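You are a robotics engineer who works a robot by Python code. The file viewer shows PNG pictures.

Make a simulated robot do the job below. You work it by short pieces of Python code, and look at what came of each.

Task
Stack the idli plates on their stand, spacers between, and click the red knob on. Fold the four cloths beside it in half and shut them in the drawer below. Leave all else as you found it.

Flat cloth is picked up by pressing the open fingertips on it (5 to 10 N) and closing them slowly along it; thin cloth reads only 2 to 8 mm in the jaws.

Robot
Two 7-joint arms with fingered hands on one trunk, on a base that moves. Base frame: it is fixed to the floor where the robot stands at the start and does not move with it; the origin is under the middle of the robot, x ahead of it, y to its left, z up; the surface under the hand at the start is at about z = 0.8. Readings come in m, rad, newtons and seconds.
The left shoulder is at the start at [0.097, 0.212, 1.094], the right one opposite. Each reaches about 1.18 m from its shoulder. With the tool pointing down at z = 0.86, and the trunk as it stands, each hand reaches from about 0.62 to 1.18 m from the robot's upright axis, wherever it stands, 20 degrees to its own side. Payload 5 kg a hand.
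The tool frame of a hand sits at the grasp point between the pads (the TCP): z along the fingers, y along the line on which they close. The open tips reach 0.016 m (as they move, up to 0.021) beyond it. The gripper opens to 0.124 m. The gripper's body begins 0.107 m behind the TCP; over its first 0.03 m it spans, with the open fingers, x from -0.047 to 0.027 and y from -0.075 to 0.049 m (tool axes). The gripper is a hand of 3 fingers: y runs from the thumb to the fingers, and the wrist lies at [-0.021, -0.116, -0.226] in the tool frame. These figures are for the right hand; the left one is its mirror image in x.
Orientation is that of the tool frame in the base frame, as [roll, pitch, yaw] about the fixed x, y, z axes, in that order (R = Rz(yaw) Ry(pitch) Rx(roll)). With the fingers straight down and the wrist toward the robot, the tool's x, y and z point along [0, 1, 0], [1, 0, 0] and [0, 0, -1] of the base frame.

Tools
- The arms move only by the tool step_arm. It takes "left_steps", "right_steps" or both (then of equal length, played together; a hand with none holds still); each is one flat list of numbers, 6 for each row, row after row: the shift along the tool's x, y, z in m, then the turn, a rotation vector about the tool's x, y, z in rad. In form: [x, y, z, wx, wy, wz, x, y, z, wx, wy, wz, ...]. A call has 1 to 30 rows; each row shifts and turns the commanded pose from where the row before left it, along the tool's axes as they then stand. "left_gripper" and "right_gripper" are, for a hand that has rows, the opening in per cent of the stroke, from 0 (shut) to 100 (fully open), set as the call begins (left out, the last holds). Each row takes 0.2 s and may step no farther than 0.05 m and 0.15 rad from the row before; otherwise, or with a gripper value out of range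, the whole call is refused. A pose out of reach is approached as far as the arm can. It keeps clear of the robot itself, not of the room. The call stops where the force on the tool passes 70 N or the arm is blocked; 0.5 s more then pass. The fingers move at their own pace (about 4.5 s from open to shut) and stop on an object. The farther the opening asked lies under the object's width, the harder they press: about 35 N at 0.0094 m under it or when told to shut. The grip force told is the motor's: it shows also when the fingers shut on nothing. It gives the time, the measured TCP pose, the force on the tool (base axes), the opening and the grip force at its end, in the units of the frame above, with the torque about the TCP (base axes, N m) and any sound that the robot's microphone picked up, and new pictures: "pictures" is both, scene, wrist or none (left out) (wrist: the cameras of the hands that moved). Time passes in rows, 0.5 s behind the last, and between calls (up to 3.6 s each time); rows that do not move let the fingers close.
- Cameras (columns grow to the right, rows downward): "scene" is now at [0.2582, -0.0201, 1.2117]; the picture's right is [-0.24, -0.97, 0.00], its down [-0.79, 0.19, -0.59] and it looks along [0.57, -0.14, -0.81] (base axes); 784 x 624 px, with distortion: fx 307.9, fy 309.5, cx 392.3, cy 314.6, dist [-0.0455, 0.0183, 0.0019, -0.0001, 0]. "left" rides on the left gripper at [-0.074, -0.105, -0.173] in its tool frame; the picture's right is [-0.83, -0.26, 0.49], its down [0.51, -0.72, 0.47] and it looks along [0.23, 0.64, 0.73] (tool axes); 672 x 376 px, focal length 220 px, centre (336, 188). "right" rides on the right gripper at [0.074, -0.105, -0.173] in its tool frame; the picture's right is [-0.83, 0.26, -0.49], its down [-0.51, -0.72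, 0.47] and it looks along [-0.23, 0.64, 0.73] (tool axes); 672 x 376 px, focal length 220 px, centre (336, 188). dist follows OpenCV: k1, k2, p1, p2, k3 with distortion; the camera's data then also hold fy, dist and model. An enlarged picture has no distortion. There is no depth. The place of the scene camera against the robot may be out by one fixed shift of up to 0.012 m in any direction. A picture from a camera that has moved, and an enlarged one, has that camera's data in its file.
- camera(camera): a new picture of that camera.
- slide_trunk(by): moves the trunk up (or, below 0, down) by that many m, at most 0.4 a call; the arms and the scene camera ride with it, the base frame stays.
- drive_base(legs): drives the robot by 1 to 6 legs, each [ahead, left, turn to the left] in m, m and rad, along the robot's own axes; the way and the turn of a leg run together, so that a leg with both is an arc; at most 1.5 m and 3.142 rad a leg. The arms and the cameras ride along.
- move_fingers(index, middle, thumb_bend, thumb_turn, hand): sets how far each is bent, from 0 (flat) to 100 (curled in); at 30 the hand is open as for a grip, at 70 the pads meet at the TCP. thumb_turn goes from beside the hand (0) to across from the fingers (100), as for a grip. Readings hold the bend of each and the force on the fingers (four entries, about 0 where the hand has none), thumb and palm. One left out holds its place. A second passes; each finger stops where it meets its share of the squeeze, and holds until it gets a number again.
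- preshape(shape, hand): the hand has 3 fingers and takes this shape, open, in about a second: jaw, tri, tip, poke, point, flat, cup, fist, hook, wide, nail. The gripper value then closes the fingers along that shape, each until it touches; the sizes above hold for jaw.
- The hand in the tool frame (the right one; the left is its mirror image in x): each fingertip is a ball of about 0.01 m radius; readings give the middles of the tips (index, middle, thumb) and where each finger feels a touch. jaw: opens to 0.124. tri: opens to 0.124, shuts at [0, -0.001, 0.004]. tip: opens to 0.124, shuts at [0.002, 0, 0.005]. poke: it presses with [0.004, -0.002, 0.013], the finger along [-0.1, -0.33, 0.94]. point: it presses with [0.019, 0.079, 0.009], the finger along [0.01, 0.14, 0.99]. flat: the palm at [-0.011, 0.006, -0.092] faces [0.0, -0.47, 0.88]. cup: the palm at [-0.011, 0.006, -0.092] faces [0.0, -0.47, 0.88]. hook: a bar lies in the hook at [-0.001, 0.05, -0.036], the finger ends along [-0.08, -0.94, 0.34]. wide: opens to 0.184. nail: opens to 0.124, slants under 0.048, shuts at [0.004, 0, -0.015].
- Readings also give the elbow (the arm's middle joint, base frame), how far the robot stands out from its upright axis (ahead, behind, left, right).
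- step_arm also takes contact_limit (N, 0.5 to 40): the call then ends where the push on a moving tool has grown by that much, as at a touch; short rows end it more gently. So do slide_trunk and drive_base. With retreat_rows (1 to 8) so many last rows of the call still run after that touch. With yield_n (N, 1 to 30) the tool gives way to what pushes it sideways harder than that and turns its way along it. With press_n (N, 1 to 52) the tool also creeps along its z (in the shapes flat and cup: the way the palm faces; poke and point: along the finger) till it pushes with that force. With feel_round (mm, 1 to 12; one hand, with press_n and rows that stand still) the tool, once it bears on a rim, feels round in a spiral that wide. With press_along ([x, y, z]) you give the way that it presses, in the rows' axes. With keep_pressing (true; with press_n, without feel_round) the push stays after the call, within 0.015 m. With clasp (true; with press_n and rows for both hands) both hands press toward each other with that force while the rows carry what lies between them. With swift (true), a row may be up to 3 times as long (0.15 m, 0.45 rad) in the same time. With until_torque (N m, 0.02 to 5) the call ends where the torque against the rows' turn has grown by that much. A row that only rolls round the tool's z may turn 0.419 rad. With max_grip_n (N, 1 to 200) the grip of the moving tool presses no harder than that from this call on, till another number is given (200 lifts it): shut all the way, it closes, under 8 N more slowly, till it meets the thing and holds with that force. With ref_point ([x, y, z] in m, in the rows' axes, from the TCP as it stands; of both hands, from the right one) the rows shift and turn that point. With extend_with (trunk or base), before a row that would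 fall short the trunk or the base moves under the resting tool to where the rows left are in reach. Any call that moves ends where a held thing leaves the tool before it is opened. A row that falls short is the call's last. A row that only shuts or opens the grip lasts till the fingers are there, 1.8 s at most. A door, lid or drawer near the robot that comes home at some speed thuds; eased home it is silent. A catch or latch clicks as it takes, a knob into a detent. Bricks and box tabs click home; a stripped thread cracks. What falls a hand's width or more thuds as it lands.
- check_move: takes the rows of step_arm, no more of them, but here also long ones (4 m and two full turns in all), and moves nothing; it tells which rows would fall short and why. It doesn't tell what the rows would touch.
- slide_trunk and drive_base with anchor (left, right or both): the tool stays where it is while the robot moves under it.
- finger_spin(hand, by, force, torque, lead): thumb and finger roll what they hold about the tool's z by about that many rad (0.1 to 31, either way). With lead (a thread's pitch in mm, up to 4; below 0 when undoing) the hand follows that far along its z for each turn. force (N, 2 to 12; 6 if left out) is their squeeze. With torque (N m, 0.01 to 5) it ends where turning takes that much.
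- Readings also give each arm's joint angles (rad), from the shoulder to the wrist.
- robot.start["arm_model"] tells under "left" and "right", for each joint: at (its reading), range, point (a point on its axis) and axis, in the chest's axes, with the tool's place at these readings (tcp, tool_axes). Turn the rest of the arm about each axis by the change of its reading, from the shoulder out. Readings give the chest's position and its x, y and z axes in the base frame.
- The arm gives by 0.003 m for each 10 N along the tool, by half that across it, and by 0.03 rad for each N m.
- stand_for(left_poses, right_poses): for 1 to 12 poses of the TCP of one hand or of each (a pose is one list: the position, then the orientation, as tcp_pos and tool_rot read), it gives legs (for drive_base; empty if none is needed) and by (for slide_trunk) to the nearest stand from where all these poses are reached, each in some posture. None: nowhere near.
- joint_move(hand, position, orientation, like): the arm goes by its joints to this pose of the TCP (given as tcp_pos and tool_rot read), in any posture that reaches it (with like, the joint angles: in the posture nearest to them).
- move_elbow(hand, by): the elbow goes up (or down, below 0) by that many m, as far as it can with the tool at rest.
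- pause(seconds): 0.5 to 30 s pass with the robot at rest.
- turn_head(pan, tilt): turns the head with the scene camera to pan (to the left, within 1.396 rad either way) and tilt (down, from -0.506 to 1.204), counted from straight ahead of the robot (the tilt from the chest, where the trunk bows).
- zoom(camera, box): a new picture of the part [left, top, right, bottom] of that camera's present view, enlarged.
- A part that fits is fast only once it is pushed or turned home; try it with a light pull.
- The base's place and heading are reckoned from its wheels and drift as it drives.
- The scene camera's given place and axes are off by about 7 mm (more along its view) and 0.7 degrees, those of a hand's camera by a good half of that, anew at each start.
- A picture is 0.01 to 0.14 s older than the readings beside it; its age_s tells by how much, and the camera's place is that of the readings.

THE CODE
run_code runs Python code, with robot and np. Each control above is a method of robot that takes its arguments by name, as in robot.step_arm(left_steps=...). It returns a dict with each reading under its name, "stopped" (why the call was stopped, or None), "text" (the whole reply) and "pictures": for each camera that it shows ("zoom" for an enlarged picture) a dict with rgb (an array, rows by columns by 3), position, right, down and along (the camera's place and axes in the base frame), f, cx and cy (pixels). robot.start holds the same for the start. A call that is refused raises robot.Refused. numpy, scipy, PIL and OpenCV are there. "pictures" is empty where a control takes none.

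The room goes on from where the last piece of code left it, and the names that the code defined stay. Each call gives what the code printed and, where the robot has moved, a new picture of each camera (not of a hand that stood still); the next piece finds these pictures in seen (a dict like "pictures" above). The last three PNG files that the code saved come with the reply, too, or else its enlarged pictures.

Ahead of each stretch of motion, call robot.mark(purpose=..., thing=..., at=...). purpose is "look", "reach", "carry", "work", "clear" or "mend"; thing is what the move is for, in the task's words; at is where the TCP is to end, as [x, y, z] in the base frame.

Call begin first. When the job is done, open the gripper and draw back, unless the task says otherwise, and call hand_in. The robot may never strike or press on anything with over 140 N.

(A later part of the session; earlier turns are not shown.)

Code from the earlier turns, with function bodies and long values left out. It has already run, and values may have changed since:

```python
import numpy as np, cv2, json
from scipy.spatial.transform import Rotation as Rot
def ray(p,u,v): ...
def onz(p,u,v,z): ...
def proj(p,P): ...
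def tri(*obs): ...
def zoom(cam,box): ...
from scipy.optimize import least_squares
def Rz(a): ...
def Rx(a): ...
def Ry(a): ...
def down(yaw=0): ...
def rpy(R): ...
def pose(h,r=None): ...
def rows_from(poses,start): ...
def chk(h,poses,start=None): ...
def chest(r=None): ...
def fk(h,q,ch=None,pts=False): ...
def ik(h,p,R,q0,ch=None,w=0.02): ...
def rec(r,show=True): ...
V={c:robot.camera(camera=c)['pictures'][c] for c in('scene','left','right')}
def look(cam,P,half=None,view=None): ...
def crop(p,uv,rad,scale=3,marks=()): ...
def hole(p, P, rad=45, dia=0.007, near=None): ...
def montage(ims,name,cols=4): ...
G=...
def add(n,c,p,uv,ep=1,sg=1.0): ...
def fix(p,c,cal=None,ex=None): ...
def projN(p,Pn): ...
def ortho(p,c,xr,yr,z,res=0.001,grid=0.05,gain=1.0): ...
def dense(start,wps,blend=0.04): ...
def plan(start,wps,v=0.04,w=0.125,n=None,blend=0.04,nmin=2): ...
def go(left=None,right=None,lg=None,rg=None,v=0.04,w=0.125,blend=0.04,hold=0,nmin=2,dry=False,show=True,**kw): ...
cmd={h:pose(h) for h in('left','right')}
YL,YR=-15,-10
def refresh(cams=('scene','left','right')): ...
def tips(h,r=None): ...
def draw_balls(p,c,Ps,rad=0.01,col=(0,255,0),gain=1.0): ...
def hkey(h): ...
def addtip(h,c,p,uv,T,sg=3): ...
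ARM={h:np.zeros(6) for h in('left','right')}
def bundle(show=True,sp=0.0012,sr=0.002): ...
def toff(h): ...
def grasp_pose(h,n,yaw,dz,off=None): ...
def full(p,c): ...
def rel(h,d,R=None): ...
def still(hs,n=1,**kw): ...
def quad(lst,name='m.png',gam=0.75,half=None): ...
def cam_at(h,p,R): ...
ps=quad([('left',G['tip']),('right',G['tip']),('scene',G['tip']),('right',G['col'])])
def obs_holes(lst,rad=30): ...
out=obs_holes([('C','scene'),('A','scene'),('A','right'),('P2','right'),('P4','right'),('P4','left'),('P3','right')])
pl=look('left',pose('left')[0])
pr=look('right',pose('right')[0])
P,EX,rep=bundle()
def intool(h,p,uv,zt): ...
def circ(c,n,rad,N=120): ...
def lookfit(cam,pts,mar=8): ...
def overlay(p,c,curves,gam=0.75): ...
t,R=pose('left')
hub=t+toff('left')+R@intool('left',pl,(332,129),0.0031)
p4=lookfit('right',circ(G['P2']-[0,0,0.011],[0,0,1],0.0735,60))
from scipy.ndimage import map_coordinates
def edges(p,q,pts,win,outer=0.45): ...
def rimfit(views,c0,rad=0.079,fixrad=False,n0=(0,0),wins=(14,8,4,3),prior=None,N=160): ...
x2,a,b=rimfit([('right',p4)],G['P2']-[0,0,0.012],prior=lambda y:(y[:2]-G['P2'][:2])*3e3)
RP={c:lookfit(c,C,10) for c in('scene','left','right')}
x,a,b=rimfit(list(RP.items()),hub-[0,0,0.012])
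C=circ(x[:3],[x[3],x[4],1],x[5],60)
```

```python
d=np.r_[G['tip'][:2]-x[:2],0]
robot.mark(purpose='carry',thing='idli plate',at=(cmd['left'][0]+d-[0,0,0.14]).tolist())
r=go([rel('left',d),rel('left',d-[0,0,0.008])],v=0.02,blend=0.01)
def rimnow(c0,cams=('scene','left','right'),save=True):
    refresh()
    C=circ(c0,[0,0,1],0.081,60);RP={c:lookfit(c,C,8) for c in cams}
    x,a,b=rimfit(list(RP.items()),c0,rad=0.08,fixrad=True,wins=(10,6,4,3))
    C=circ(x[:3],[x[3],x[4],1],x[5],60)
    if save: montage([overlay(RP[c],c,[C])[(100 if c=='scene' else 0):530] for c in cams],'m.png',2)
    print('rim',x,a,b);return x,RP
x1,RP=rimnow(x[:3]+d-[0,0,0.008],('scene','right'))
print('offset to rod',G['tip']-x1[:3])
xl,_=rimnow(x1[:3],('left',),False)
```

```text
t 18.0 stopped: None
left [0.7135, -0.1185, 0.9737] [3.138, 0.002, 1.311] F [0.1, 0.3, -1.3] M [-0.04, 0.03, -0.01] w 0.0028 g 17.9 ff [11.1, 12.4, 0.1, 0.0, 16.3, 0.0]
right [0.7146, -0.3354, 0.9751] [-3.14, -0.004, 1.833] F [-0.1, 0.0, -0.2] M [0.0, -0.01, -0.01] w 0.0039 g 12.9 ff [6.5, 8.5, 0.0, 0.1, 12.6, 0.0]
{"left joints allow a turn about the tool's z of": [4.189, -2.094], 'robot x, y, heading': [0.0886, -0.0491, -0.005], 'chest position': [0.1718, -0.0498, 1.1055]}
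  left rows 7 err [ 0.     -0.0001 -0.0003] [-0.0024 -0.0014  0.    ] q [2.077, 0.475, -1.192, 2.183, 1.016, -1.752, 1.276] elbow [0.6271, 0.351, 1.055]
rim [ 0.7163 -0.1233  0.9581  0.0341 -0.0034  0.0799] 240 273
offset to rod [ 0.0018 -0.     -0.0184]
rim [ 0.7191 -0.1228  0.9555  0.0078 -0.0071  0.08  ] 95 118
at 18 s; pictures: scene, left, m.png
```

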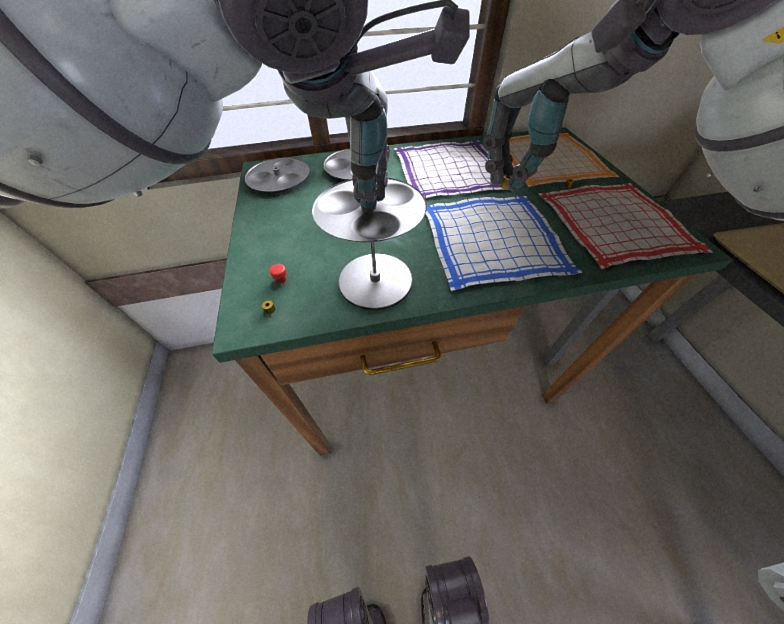

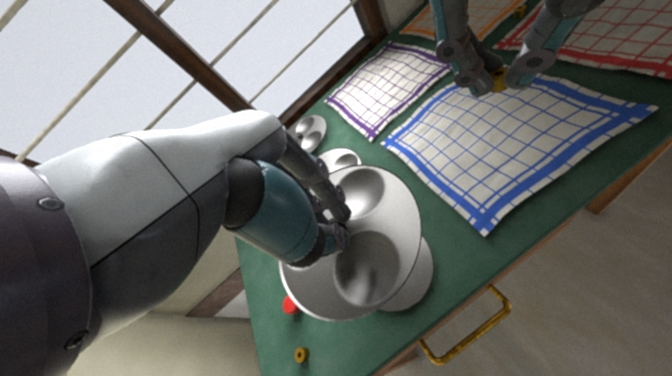

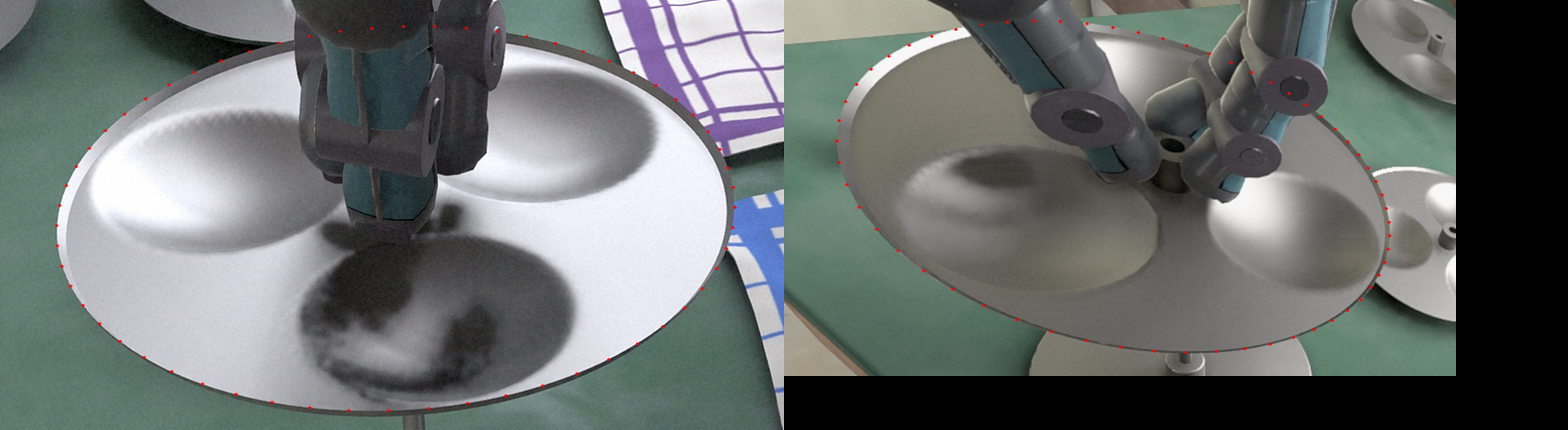

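```python
def exnear(c,pos):
    ks=[k for k in EX if k[0]==c];d=np.array([np.linalg.norm(np.array(k[1])-pos) for k in ks])
    w=np.exp(-(d/0.15)**2)/(d+0.002)**2+1e-12
    return sum(EX[k]*x for k,x in zip(ks,w))/w.sum()*np.exp(-(d.min()/0.2)**2)
def full(p,c): return fix(p,c,None,ARM[c]+exnear(c,p['position']))
def toff(h):
    e=ARM[h]+exnear(h,V[h]['position']);return e[:3]+np.cross(e[3:],pose(h)[0]-V[h]['position'])
for cams in(('scene','right'),('left',),('scene','left','right'),('right',),('scene',)):
    x1,RP=rimnow(np.array([0.718,-0.1233,0.957]),cams,False);print(cams,'offset',G['tip']-x1[:3])
ph=look('right',x1[:3]+[0,0,0.0136]);uv=hole(full(ph,'right'),x1[:3]+[0,0,0.0136]);print('hole right',uv,'rod axis',proj(full(ph,'right'),G['tip']+[0,0,0.031]))
pc=look('right',G['col']);ps_=look('scene',G['col'])
montage([overlay(ph,'right',[[G['tip']+[0,0,z] for z in np.arange(0,0.05,0.005)]]),overlay(pc,'right',[[G['col']+[0,0,z] for z in np.arange(0,0.05,0.005)]]),overlay(ps_,'scene',[[G['col']+[0,0,z] for z in np.arange(0,0.1,0.005)]])[:376]],'m.png',2)
```

```text
rim [ 0.716  -0.1235  0.9576  0.0259 -0.0051  0.08  ] 218 264
('scene', 'right') offset [ 0.0021  0.0002 -0.0178]
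rim [ 0.7182 -0.1225  0.9555  0.0106 -0.0079  0.08  ] 94 118
('left',) offset [-0.0001 -0.0008 -0.0157]
rim [ 0.716  -0.1235  0.9576  0.0258 -0.0048  0.08  ] 252 345
('scene', 'left', 'right') offset [ 0.0021  0.0002 -0.0178]
rim [ 0.716  -0.1235  0.9573  0.029  -0.0067  0.08  ] 128 134
('right',) offset [ 0.0021  0.0002 -0.0176]
rim [ 0.7167 -0.1233  0.9572  0.0249 -0.0006  0.08  ] 112 127
('scene',) offset [ 0.0014 -0.     -0.0175]
hole right [387.9821 224.2316] rod axis [396.8776 230.189 ]
at 18 s; pictures: m.png
```

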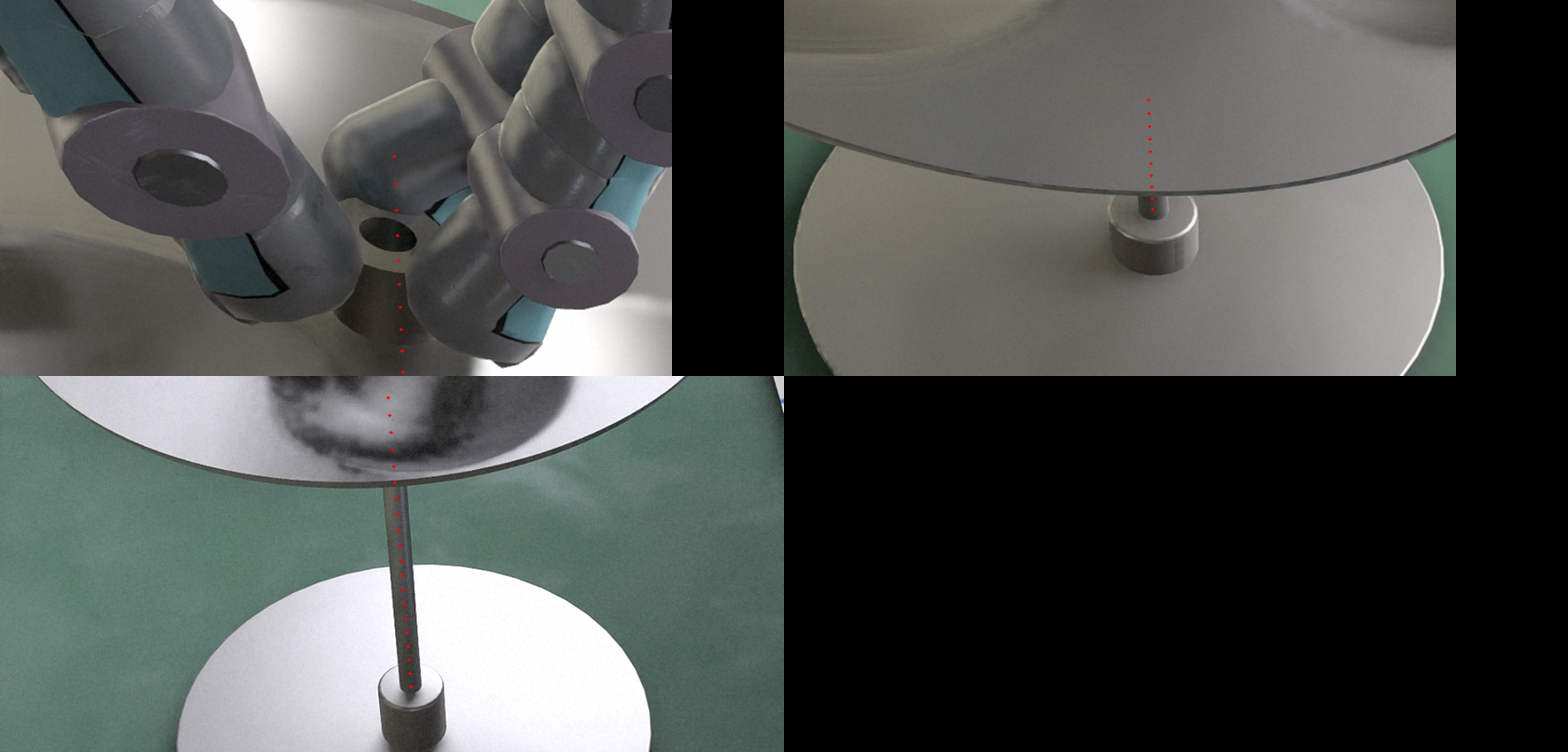

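```python
def align(h,centre,normal,target_xy,gain=1.0):
    # new commanded pose that puts the held part's centre on target_xy, upright
    p,R=cmd[h];t=pose(h)[0]+toff(h);n=np.array(normal,float)/np.linalg.norm(normal)
    Q=Rot.from_rotvec(gain*np.cross(n,[0,0,1])).as_matrix()
    c2=t+Q@(centre-t)
    return p+np.r_[np.array(target_xy)[:2]-c2[:2],0],Q@R
pa,Ra=align('left',np.array([0.7162,-0.1234,0.9575]),[0.025,-0.004,1],G['tip'])
print(pa-cmd['left'][0])
r=go([(pa-[0,0,0.006],Ra),(pa-[0,0,0.032],Ra)],v=0.003,blend=0.003,contact_limit=3)
```

```text
[0.0015 0.0002 0.    ]
t 20.9 stopped: None
left [0.7149, -0.1181, 0.9414] [3.117, 0.002, 1.311] F [0.0, 0.1, -1.3] M [0.0, 0.02, 0.0] w 0.0042 g 18.1 ff [12.9, 14.4, 0.0, 0.0, 18.5, 0.0]
right [0.7146, -0.3354, 0.9749] [-3.14, -0.004, 1.833] F [0.1, 0.0, -0.2] M [0.0, 0.01, 0.0] w 0.0042 g 12.2 ff [7.3, 10.0, 0.0, 0.1, 13.7, 0.0]
{"left joints allow a turn about the tool's z of": [4.189, -1.92], 'robot x, y, heading': [0.0886, -0.0491, -0.005], 'chest position': [0.1716, -0.0499, 1.1055]}
  left rows 13 err [-0.      0.0001 -0.0006] [-0.0038  0.0033 -0.    ] q [2.028, 0.49, -1.229, 2.21, 0.935, -1.723, 1.285] elbow [0.6221, 0.3568, 1.0331]
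at 21 s; pictures: scene, left
```

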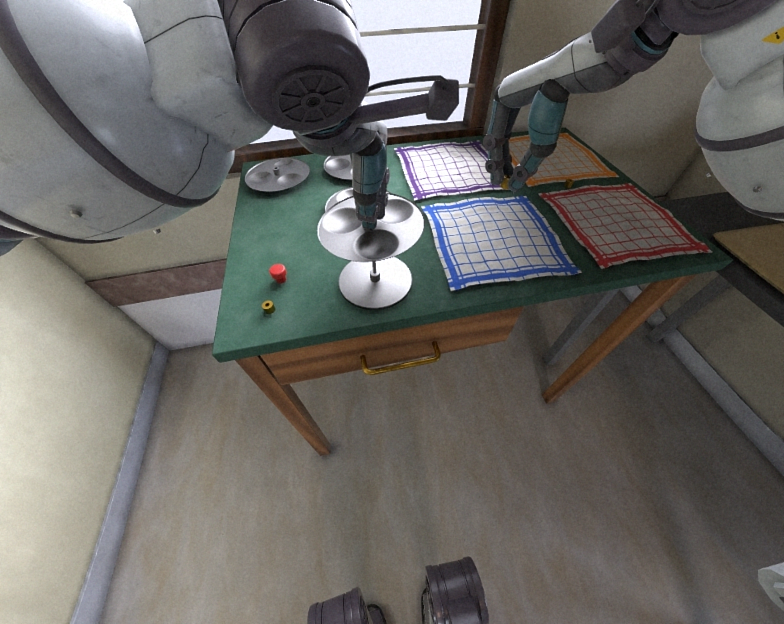

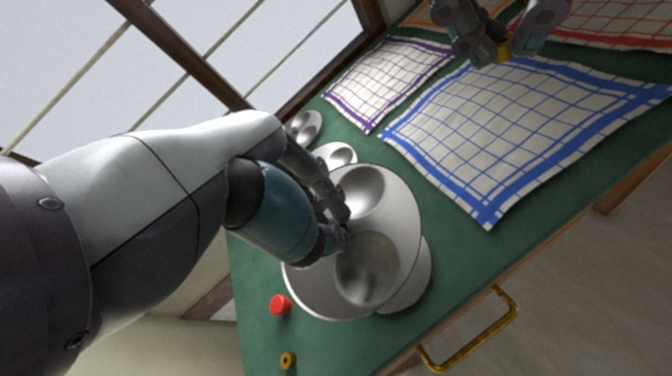

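```python
x1,RP=rimnow(np.array([0.718,-0.1233,0.925]),('scene','right'),False);print('offset',G['tip']-x1[:3])
ph=look('right',x1[:3]+[0,0,0.0136]);pl=look('left',x1[:3]+[0,0,0.0136])
montage([(255*(ph['rgb']/255.)**0.7).astype(np.uint8),(255*(pl['rgb']/255.)**0.7).astype(np.uint8)],'m.png',2)
```

```text
rim [ 0.7181 -0.123   0.9244 -0.0061  0.0261  0.0795] 141 240
offset [-0.0001 -0.0003  0.0154]
at 21 s; pictures: m.png
```

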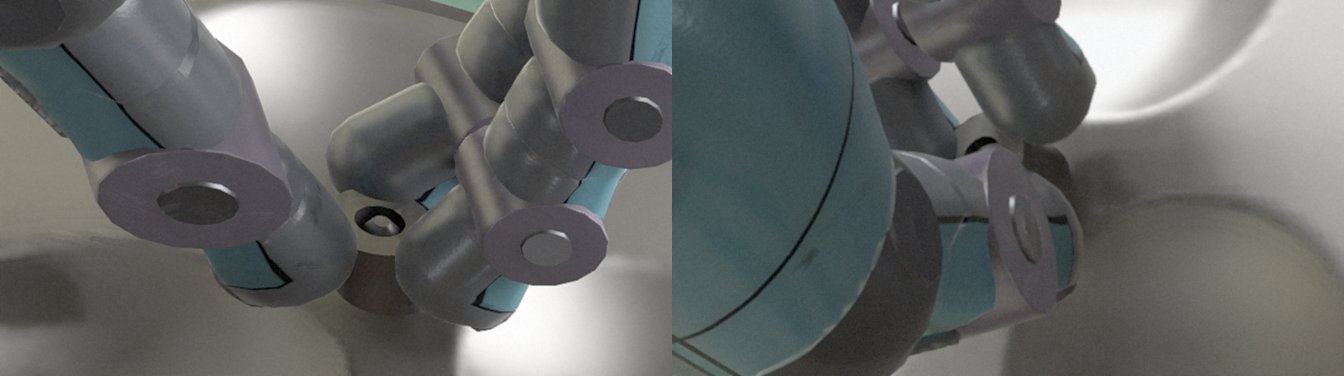

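```python
r=go([rel('left',[0,0,-0.084])],v=0.005,contact_limit=4)
if not r['stopped']:
    r=go([rel('left',[0,0,-0.02])],v=0.0015,contact_limit=3)
print(r.get('left_touch'))
```

```text
t 25.1 stopped: None
left [0.7149, -0.1184, 0.8573] [3.117, 0.002, 1.311] F [-0.4, -0.1, -1.4] M [-0.06, 0.0, -0.03] w 0.0031 g 18.0 ff [15.3, 15.6, 0.1, 0.1, 17.7, 0.1]
right [0.7146, -0.3354, 0.975] [-3.14, -0.004, 1.833] F [-0.1, 0.0, -0.2] M [0.0, -0.01, -0.01] w 0.0042 g 12.7 ff [7.5, 9.1, 0.1, 0.0, 12.9, 0.1]
{"left joints allow a turn about the tool's z of": [4.189, -1.571], 'robot x, y, heading': [0.0886, -0.0491, -0.005], 'chest position': [0.1715, -0.0499, 1.1057]}
  left rows 19 err [-0.     -0.0002 -0.0007] [-0.0038  0.0033 -0.    ] q [1.927, 0.515, -1.332, 2.222, 0.784, -1.642, 1.304] elbow [0.6081, 0.367, 0.9869]
t 28.6 stopped: stopped in row 15 (left hand): the force on the tool changed by as much as was asked; the commanded pose now lies on the row's line, as far along as the tool got
left [0.7152, -0.1184, 0.841] [3.115, 0.002, 1.311] F [0.0, -0.2, 0.0] M [0.0, 0.01, 0.0] w 0.0028 g 17.8 ff [15.9, 18.2, 0.0, 0.0, 17.8, 0.1]
right [0.7145, -0.3354, 0.9749] [-3.14, -0.004, 1.833] F [-0.1, 0.0, -0.1] M [0.0, 0.0, -0.01] w 0.0042 g 12.4 ff [7.4, 9.2, 0.1, 0.0, 13.0, 0.0]
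{"left joints allow a turn about the tool's z of": [4.189, -1.571], 'robot x, y, heading': [0.0886, -0.0491, -0.005], 'chest position': [0.1715, -0.0499, 1.1057], 'stopped in row 15 (left hand)': "the force on the tool changed by as much as was asked; the commanded pose now lies on the row's line, as far along as the tool got"}
  left rows 16 err [ 0.0003 -0.0002  0.003 ] [-0.0044  0.0013 -0.    ] q [1.902, 0.518, -1.347, 2.218, 0.75, -1.628, 1.304] elbow [0.6051, 0.368, 0.976]
[[-0.0056, 0.0075, 0.0051], [0.0067, 0.0078, 0.0071], [-0.0016, -0.005, 0.0036]]
at 29 s; pictures: scene, left
```

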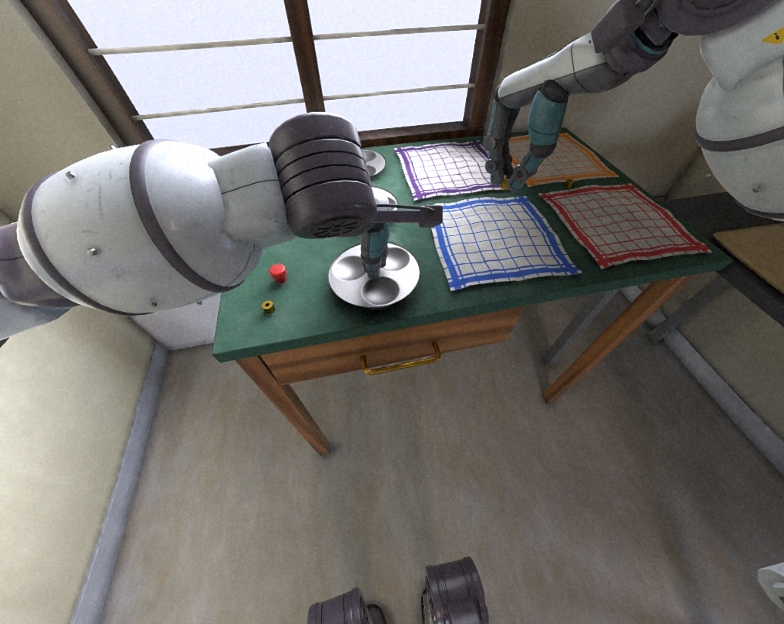

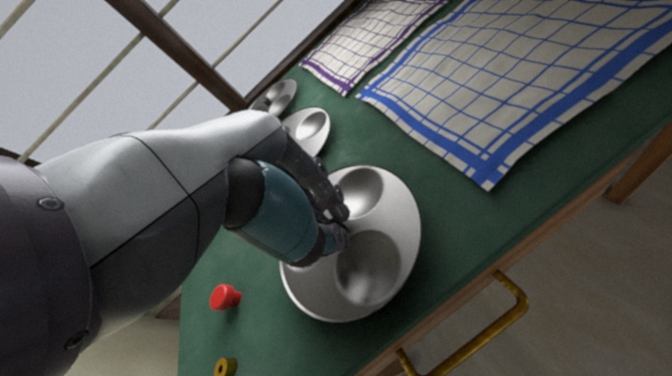

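```python
robot.mark(purpose='clear',thing='idli plate',at=[0.715,-0.118,0.975])
r=go([rel('left',[0,0,0.0005])],lg=24,nmin=1,hold=2,show=False)
print(r['left_gripper_width'],r['left_force'])
gl=grasp_pose('left','P3',YL,0.0035,off=np.array([0.0025,-0.004,0.001]))
robot.mark(purpose='reach',thing='idli plate',at=gl[0].tolist())
L=[((0.7152,-0.1184,0.995),cmd['left'][1]),(gl[0]+[-0.08,-0.02,0.11],gl[1]),(gl[0]+[0,0,0.03],gl[1])]
go(L,dry=True,blend=0.03)
r=go(L,blend=0.03)
refresh();out=obs_holes([('P3','left'),('P3','scene'),('P4','left'),('P3','right'),('P2','left')])
```

```text
0.0319 [0.0, 0.4, 0.4]
18 ['every row is in reach', 'left fingertips at the last pose, as now bent (base frame): [[1.14, 0.03, 0.854], [1.146, 0.054, 0.854], [1.093, 0.055, 0.856]]']
t 34.5 stopped: None
left [1.1184, 0.0477, 0.8588] [-3.138, -0.003, 1.305] F [-0.2, 0.4, 0.3] M [-0.05, -0.01, -0.02] w 0.0305 g 0.2 ff [0.0, 0.0, 0.0, 0.1, 0.0, 0.0]
right [0.7146, -0.3354, 0.9749] [-3.14, -0.002, 1.834] F [-0.2, 0.4, 0.1] M [-0.08, -0.01, -0.05] w 0.0059 g 12.8 ff [7.9, 10.0, 0.0, 0.0, 13.3, 0.0]
{"left joints allow a turn about the tool's z of": [1.047, -1.571], 'robot x, y, heading': [0.0886, -0.0491, -0.005], 'chest position': [0.1715, -0.0502, 1.1064]}
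  left rows 18 err [-0.0001 -0.001  -0.0002] [ 0.0038  0.0027 -0.004 ] q [1.998, 0.403, -1.189, 1.073, 1.037, -1.141, 0.37] elbow [0.6351, 0.319, 1.019]
P3 left [-1.1991  4.9251]
P3 scene [1.7642 1.246 ]
P4 left [-4.1244  5.7994]
P3 right [-0.4441 -3.0428]
P2 left [-1463.3774    43.3389]
at 34 s; pictures: scene, left, m.png
```

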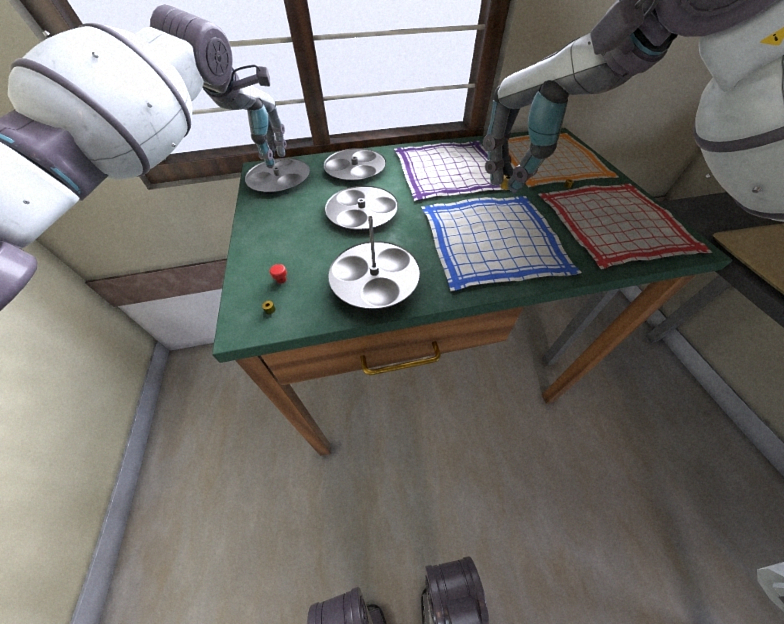

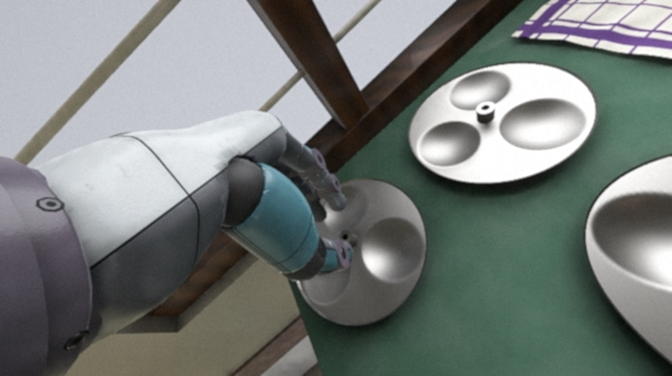

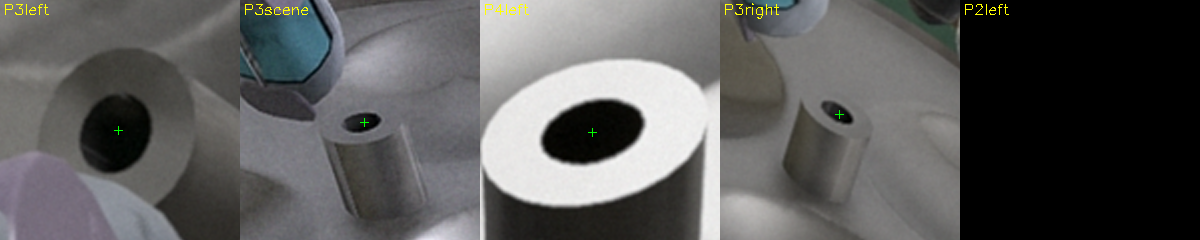

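```python
for n,c,p,uv in out[:3]: add(n,c,p,uv,1,1.0)
P,EX,rep=bundle(False)
def plate_in_tool(h,c0):
    C=circ(c0,[0,0,1],0.081,60);p=lookfit(h,C,8)
    x,a,b=rimfit([(h,p)],c0,rad=0.08,fixrad=True,wins=(8,5,3,3))
    t,R=pose(h);t=t+toff(h);n=np.array([x[3],x[4],1]);n/=np.linalg.norm(n)
    print('rim',x,a,b);return R.T@(x[:3]+0.0136*n-t),R.T@n
print(plate_in_tool('left',G['P3']-[0,0,0.0136]))
t,R=pose('left');print('bundle',R.T@(G['P3']-t-toff('left')),toff('left'))
```

```text
rim [ 1.1231  0.0457  0.812  -0.0254  0.0126  0.08  ] 93 115
(array([0.0026, 0.0017, 0.0344]), array([ 0.0085, -0.0314, -0.9995]))
bundle [0.0006 0.0018 0.0335] [ 0.0021 -0.004   0.0012]
at 34 s; pictures: 245_zoom.png
```

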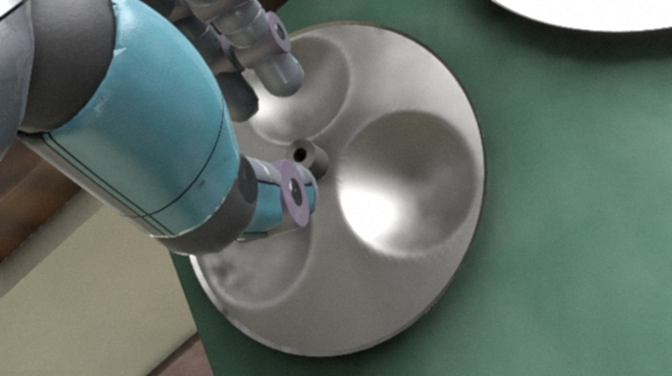

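```python
def descend(h,part_tool,want=(-0.0012,0.003,0.0033),extra=0.001,**kw):
    t,R=pose(h);d=R@(np.array(part_tool)-np.array(want));d[2]-=extra
    tgt=cmd[h][0]+d;Rc=cmd[h][1]
    X=[(tgt+[0,0,0.012],Rc),(tgt,Rc)]
    # quick to 6 mm above, then slow rows
    A=plan(cmd[h],[(tgt+[0,0,0.006],Rc)],n=max(2,int(np.ceil(np.linalg.norm(d)/0.006))))
    A+=[(tgt+[0,0,z],Rc) for z in(0.004,0.0025,0.0012,0)]
    r=rec(robot.step_arm(**{h+'_steps':rows_from(A,cmd[h])},**kw))
    cmd[h]=(pose(h)[0],Rc) if r['stopped'] else A[-1]
    return r
r=descend('left',(0.001,0.0018,0.0338),left_gripper=22,contact_limit=3)
refresh();pl=look('left',pose('left')[0]);uv=hole(full(pl,'left'),G['P3']);print(intool('left',pl,uv,0.0033))
```

```text
t 37.0 stopped: None
left [1.1181, 0.0505, 0.8284] [-3.14, -0.003, 1.305] F [0.3, 0.5, 1.8] M [-0.04, 0.12, -0.03] w 0.0274 g 0.2 ff [0.0, 0.0, 0.0, 0.0, 1.6, 0.0]
right [0.7144, -0.3354, 0.9751] [-3.14, -0.002, 1.833] F [-0.3, 0.5, 0.2] M [-0.09, -0.02, -0.06] w 0.0056 g 12.2 ff [8.0, 9.6, 0.0, 0.0, 12.9, 0.0]
{"left joints allow a turn about the tool's z of": [1.047, -1.571], 'robot x, y, heading': [0.0886, -0.0491, -0.005], 'chest position': [0.1712, -0.0502, 1.1064]}
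[-0.0017  0.0021  0.0033]
at 37 s; pictures: scene, left, 250_zoom.png
```

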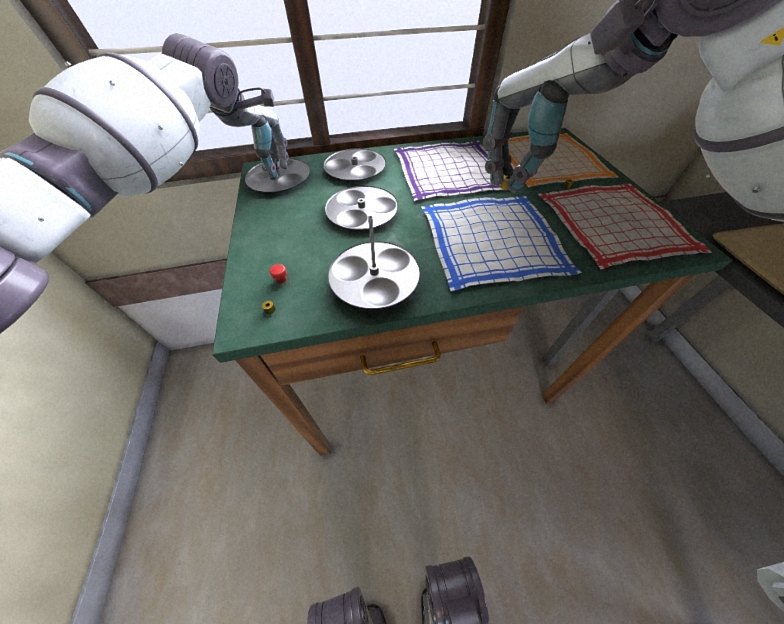

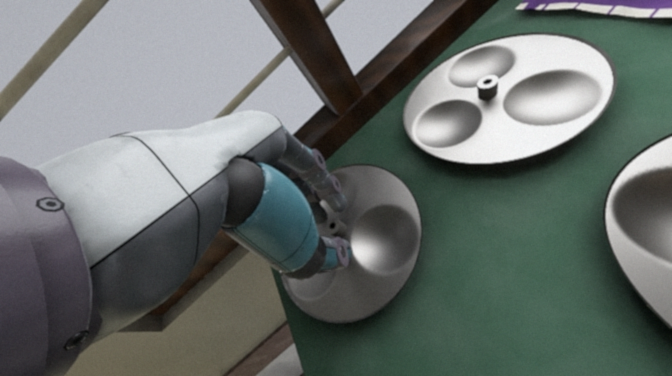

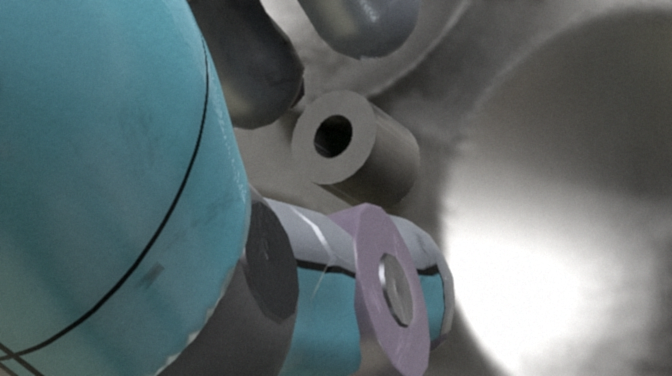

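```python
def grip(h,up=0.0005,force=18,n=3):
    R=cmd[h][1];A=[(cmd[h][0]+[0,0,up],R)]*n
    r=rec(robot.step_arm(**{h+'_steps':rows_from(A,cmd[h]),h+'_gripper':0},max_grip_n=force),False);cmd[h]=A[-1]
    print('grip',r[h+'_gripper_width'],r[h+'_grasp_force'],r[h+'_finger forces'],r.get(h+'_touch'),r[h+'_force']);return r
r=grip('left',0.0007,n=4)
assert min(np.array(r['left_finger forces'])[[0,1,4]])>2
Rr_=down(15);SP=np.array([-0.0006,0.0037,0.0028])
hov=np.r_[G['tip'][:2],0.965]-toff('right')-Rr_@np.r_[SP[:2],0]
robot.mark(purpose='carry',thing='spacer and idli plate',at=hov.tolist())
L=[rel('left',[0,0,0.07]),((0.95,0.08,0.95),down(YL)),((0.75,0.10,0.985),down(YL))]
Rr=[(hov+[0,-0.02,0.01],Rr_),(hov,Rr_)]
go(L,Rr,dry=True,v=0.03)
r=go(L,Rr,v=0.03)
ps=quad([('left',G['tip']+[0,0,0.01]),('right',G['tip']+[0,0,0.01]),('scene',G['tip']+[0,0,0.01])])
```

```text
grip 0.0048 18.2 [10.2, 8.0, 0.0, 0.0, 14.5, 0.1] [[-0.0069, 0.0072, 0.0063], [0.0063, 0.0067, 0.0052], [-0.0003, -0.0041, 0.0022]] [-0.2, 0.4, 0.3]
17 ['every row is in reach', 'left fingertips at the last pose, as now bent (base frame): [[0.757, 0.084, 0.981], [0.764, 0.11, 0.982], [0.738, 0.103, 0.983]]']
t 42.8 stopped: None
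left [0.7512, 0.0993, 0.9851] [-3.142, -0.007, 1.307] F [-0.1, 0.6, -1.7] M [-0.11, -0.02, -0.04] w 0.0039 g 17.6 ff [11.8, 10.8, 0.1, 0.1, 15.7, 0.1]
right [0.7156, -0.1269, 0.9668] [-3.14, -0.004, 1.833] F [-0.5, 0.5, 0.1] M [-0.08, -0.04, -0.05] w 0.0045 g 12.2 ff [9.1, 9.3, 0.0, 0.0, 12.6, 0.0]
{"left joints allow a turn about the tool's z of": [3.84, -2.269], "right joints allow a turn about the tool's z of": [5.411, -0.698], 'robot x, y, heading': [0.0886, -0.0491, -0.005], 'chest position': [0.1715, -0.0502, 1.1067]}
  left rows 17 err [ 0.0012 -0.0007  0.0001] [ 0.0067 -0.0022 -0.002 ] q [2.007, 0.953, -1.061, 2.229, 1.169, -1.545, 0.916] elbow [0.488, 0.5338, 1.056]
  right rows 17 err [-0.     -0.0001 -0.0001] [0.0035 0.0026 0.0004] q [1.833, 0.738, -0.902, 2.304, -2.108, 1.766, -2.122] elbow [0.544, -0.5631, 0.984]
at 43 s; pictures: scene, right, left, m.png
```

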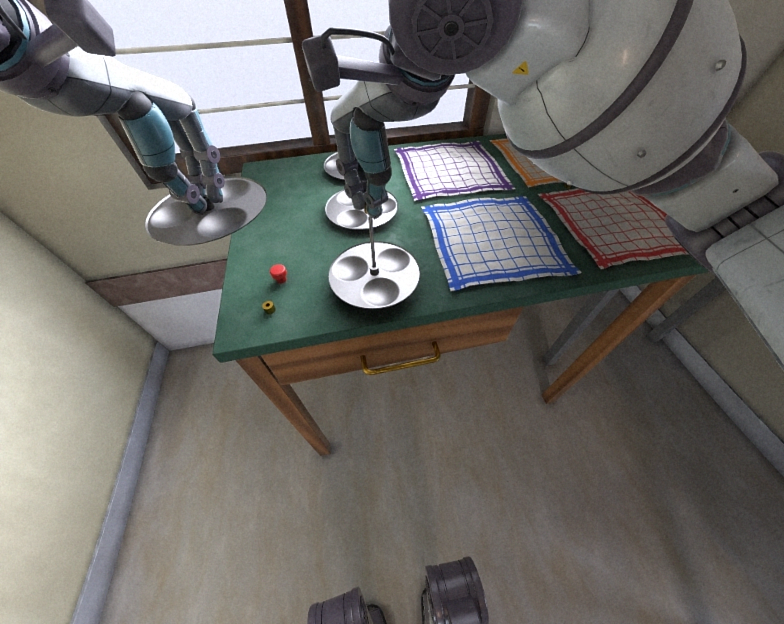

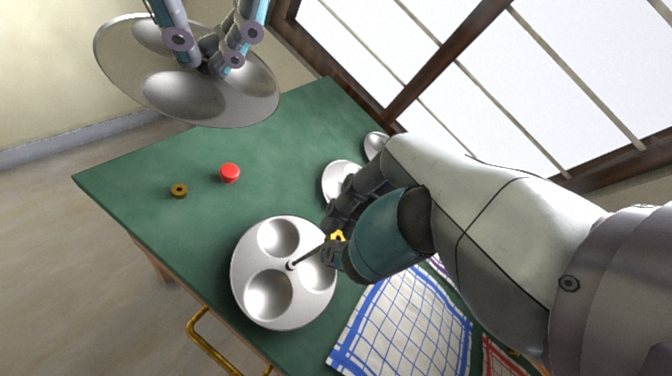

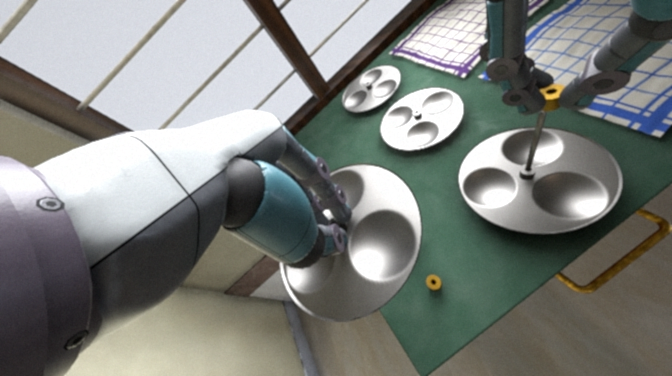

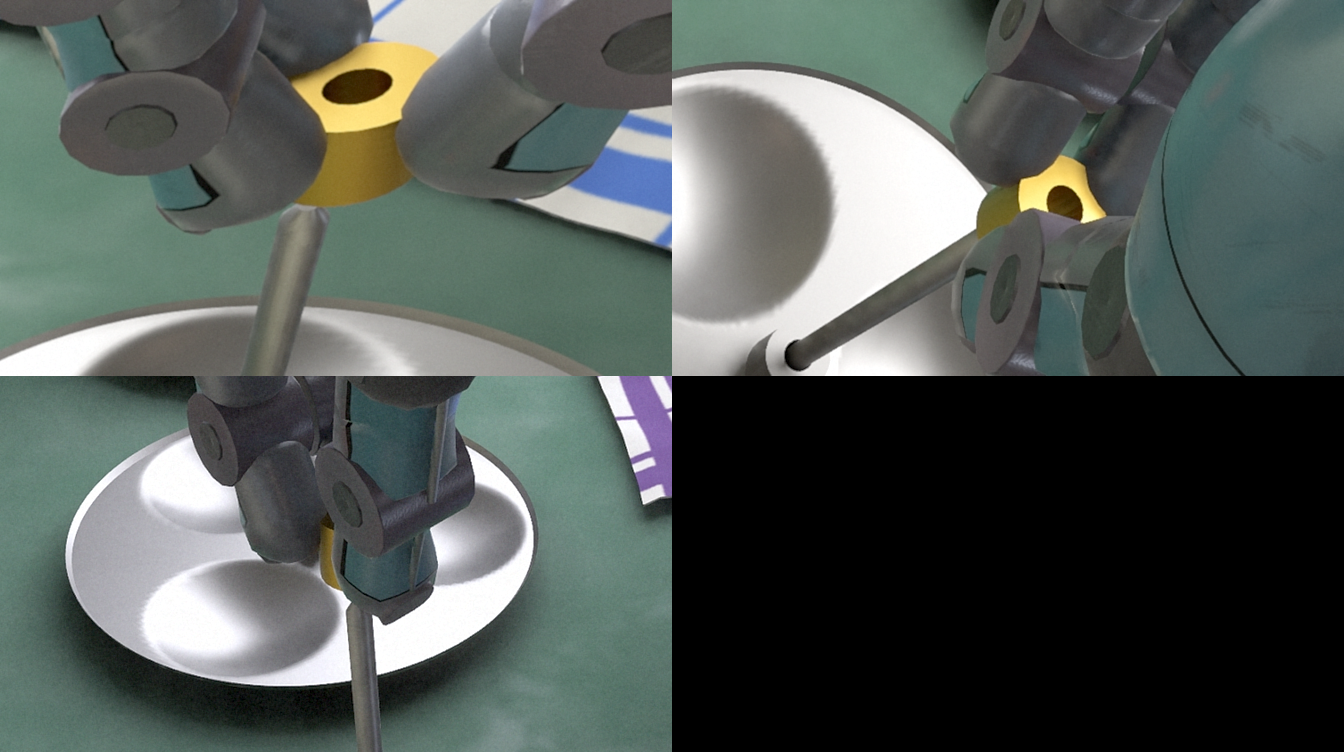

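```python
def rodline(p,c,z0,z1,xy=None):
    q=full(p,c);xy=G['tip'][:2] if xy is None else xy
    im=cv2.GaussianBlur(np.sqrt(p['rgb'].astype(np.float32))*16,(0,0),0.8);H,W=im.shape[:2];out=[]
    for z in np.arange(z0,z1,0.001):
        X=np.r_[xy,z];u=proj(q,X);t=proj(q,X+[0,0,0.001])-u;n=np.array([t[1],-t[0]])/np.linalg.norm(t)
        d=X-q['position'];lat=np.cross(d,[0,0,1]);lat/=np.linalg.norm(lat);k=(proj(q,X+lat*0.001)-u)@n  # px per mm
        s=np.arange(-7,7.01,0.05);xyp=u+(s*k)[:,None]*n
        if xyp.min()<1 or xyp[:,0].max()>W-2 or xyp[:,1].max()>H-2: continue
        pr=np.stack([map_coordinates(im[...,j],[xyp[:,1],xyp[:,0]],order=1) for j in range(3)],1)
        g=np.linalg.norm(np.gradient(pr,axis=0),axis=1)
        best=max(((np.sqrt(g[i]*g[i+w]),i,w) for w in range(100,124,2) for i in range(len(s)-w)))
        out.append((z,(s[best[1]]+s[best[1]+best[2]])/2,best[2]*0.05))
    out=np.array(out);m=np.abs(out[:,1]-np.median(out[:,1]))<0.6
    print(c,'rod off mm',out[m,1].mean().round(2),'+-',out[m,1].std().round(2),'width',np.median(out[m,2]),'n',m.sum(),len(out))
    return lat,out[m,1].mean()*0.001
def lat_off(p,c,uv,z):
    # sideways offset (m, along lat) of the pixel's ray from the nominal rod axis
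    q=full(p,c);o,d=ray(q,*uv);X=np.r_[G['tip'][:2],z];lat=np.cross(X-o,[0,0,1]);lat/=np.linalg.norm(lat)
    Y=o+d*((X-o)[:2]@d[:2])/(d[:2]@d[:2]);return (Y-X)@lat,Y[2]
ll,lo=rodline(ps[0],'left',0.90,0.933);rl,ro=rodline(ps[1],'right',0.85,0.92);sl_,so=rodline(ps[2],'scene',0.89,0.93)
a,za=lat_off(ps[0],'left',(357,86),0.96);b,zb=lat_off(ps[1],'right',(393,207),0.96)
print('left',a-lo,za,'right',b-ro,zb,'tip z in left',lat_off(ps[0],'left',(307,208),0.94))
print('scene edge',lat_off(ps[2],'scene',(320+56,180+127),0.955),so,sl_)
off=np.linalg.solve(np.array([ll[:2],rl[:2]]),[a-lo,b-ro]);print('top hole minus rod',off,ll,rl)
X,e=tri((full(ps[0],'left'),357,86),(full(ps[1],'right'),393,207));print(X,e)
montage([overlay(ps[0],'left',[circ(X,[0,0,1],0.009,30),circ(X-[0,0,0.0145],[0,0,1],0.009,30)]),overlay(ps[1],'right',[circ(X,[0,0,1],0.009,30),circ(X-[0,0,0.0145],[0,0,1],0.009,30)]),overlay(ps[2],'scene',[circ(X,[0,0,1],0.009,30),circ(X-[0,0,0.0145],[0,0,1],0.009,30)])[127:503,56:728]],'m.png',2)
```

```text
left rod off mm 0.17 +- 0.07 width 5.800000000000001 n 32 32
right rod off mm -1.46 +- 0.07 width 5.800000000000001 n 69 69
scene rod off mm -0.21 +- 0.19 width 5.9 n 40 41
left 0.001785089958587666 0.9639462401129001 right 0.0021433096975719363 0.9614751574122616 tip z in left (np.float64(0.00014604653398248553), np.float64(0.9397624233586759))
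scene edge (np.float64(-0.007550723773102708), np.float64(0.9523379561073106)) -0.0002075000000000243 [-0.1412 -0.99    0.    ]
top hole minus rod [-0.0011 -0.0019] [-0.8954 -0.4453  0.    ] [-0.3618 -0.9323  0.    ]
[ 0.7157 -0.1231  0.965 ] [0.0001, 0.0001]
at 43 s; pictures: m.png
```

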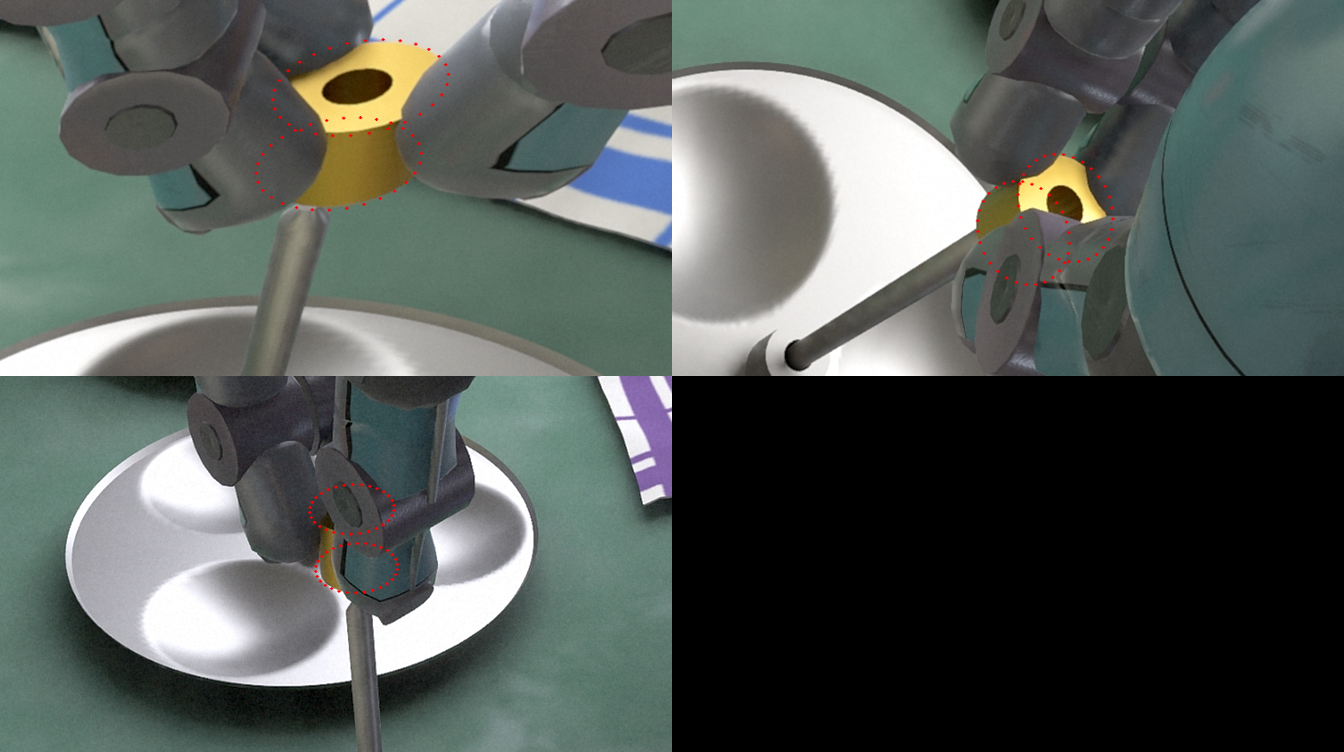

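```python
def thread(h,pa,Ra,gap,total,lim=3):
    # pa: aligned pose at hover height; gap: clearance over the tip; total: expected way to the seat
    zs=[gap*0.4,gap-0.002]+list(np.arange(gap+0.001,gap+0.012,0.0028));z=zs[-1]
    while z<total-0.0095 and len(zs)<30: z+=0.005;zs.append(z)
    A=[(pa-[0,0,z],Ra) for z in zs]
    r=rec(robot.step_arm(**{h+'_steps':rows_from(A,cmd[h])},contact_limit=lim+1),False)
    print('1:',r['stopped'],r[h+'_tcp_pos'],r[h+'_force'])
    if r['stopped']: cmd[h]=(pose(h)[0],Ra);return r
    cmd[h]=A[-1]
    A=[(pa-[0,0,z],Ra) for z in np.arange(zs[-1]+0.0018,total+0.006,0.0018)]
    r=rec(robot.step_arm(**{h+'_steps':rows_from(A,cmd[h])},contact_limit=lim),False)
    print('2:',r['stopped'],r[h+'_tcp_pos'],r[h+'_force'],'went',pa[2]-r[h+'_tcp_pos'][2],'of',total)
    cmd[h]=(np.r_[pa[:2],pose(h)[0][2]],Ra) if r['stopped'] else A[-1];return r
robot.mark(purpose='carry',thing='spacer',at=(cmd['right'][0]-[0,0,0.1125]).tolist())
r=thread('right',cmd['right'][0]+[0.0012,0.0017,0],cmd['right'][1],0.0108,0.1125)
ps=quad([('left',G['col']+[0,0,0.025]),('right',G['col']+[0,0,0.025])])
```

```text
1: stopped in row 16 (right hand): the force on the tool changed by as much as was asked; the commanded pose now lies on the row's line, as far along as the tool got [0.7167, -0.1261, 0.9061] [1.1, -1.2, -0.5]
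at 46 s; pictures: scene, right, m.png
```

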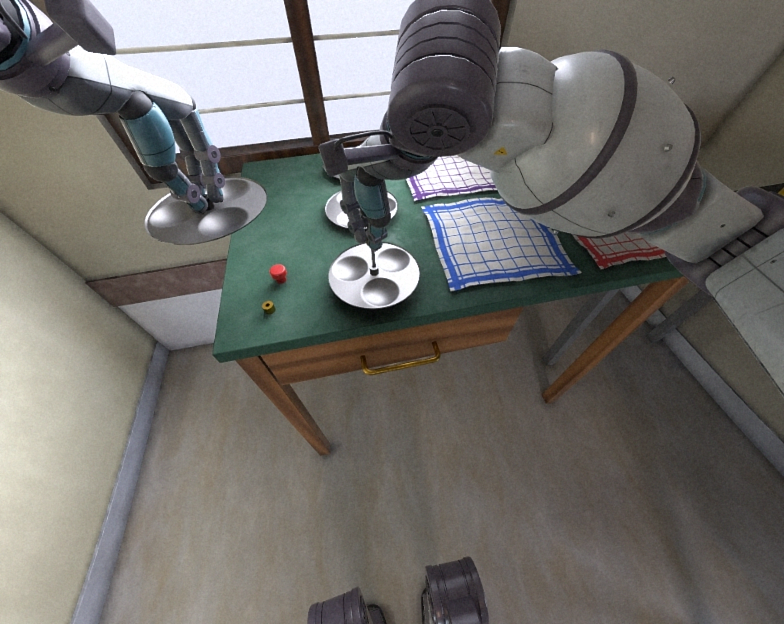

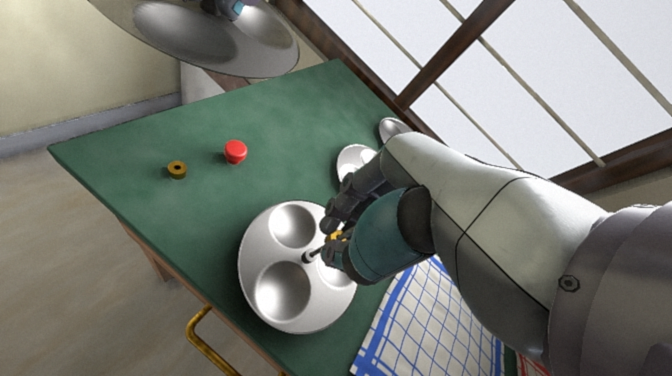

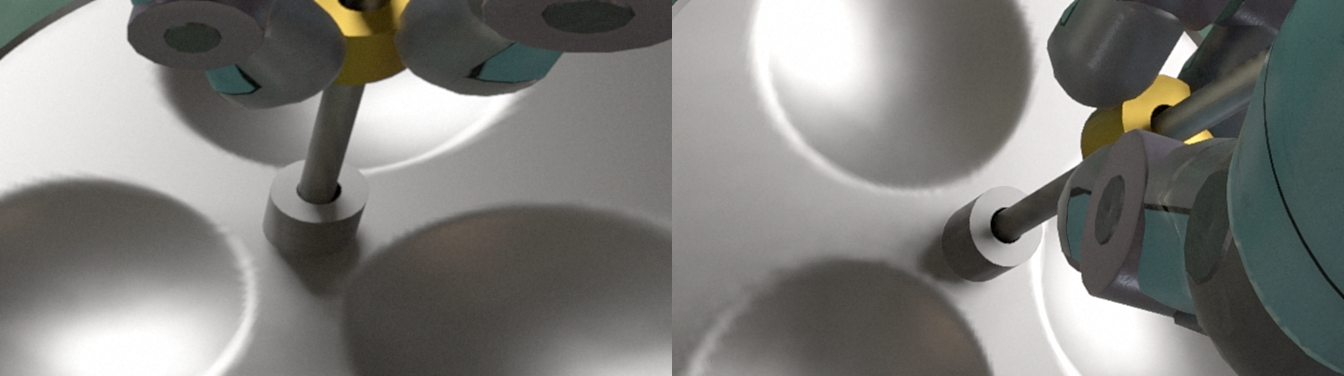

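```python
def slide(h,dz,side=(0,0),lim=5):
    p,R=cmd[h];p=p+np.r_[side,0];zs=[];z=0
    while z<dz-0.0095: z+=0.005;zs.append(z)
    zs+=list(np.arange(z+0.0018,dz+0.005,0.0018))
    A=[(p-[0,0,z],R) for z in zs[:30]]
    r=rec(robot.step_arm(**{h+'_steps':rows_from(A,cmd[h])},contact_limit=lim),False)
    print(r['stopped'],r[h+'_tcp_pos'],r[h+'_force'],'went',p[2]-r[h+'_tcp_pos'][2],'of',dz)
    cmd[h]=(np.r_[p[:2],pose(h)[0][2]],R) if r['stopped'] else A[-1];return r
r=slide('right',0.9061-0.8543,(0.0005,-0.0003))
ps=quad([('left',G['col']+[0,0,0.025]),('right',G['col']+[0,0,0.025])])
```

```text
stopped in row 15 (right hand): the force on the tool changed by as much as was asked; the commanded pose now lies on the row's line, as far along as the tool got [0.7169, -0.1261, 0.8551] [0.5, -0.7, 2.1] went 0.051000000000000045 of 0.05180000000000007
at 50 s; pictures: scene, right, m.png
```

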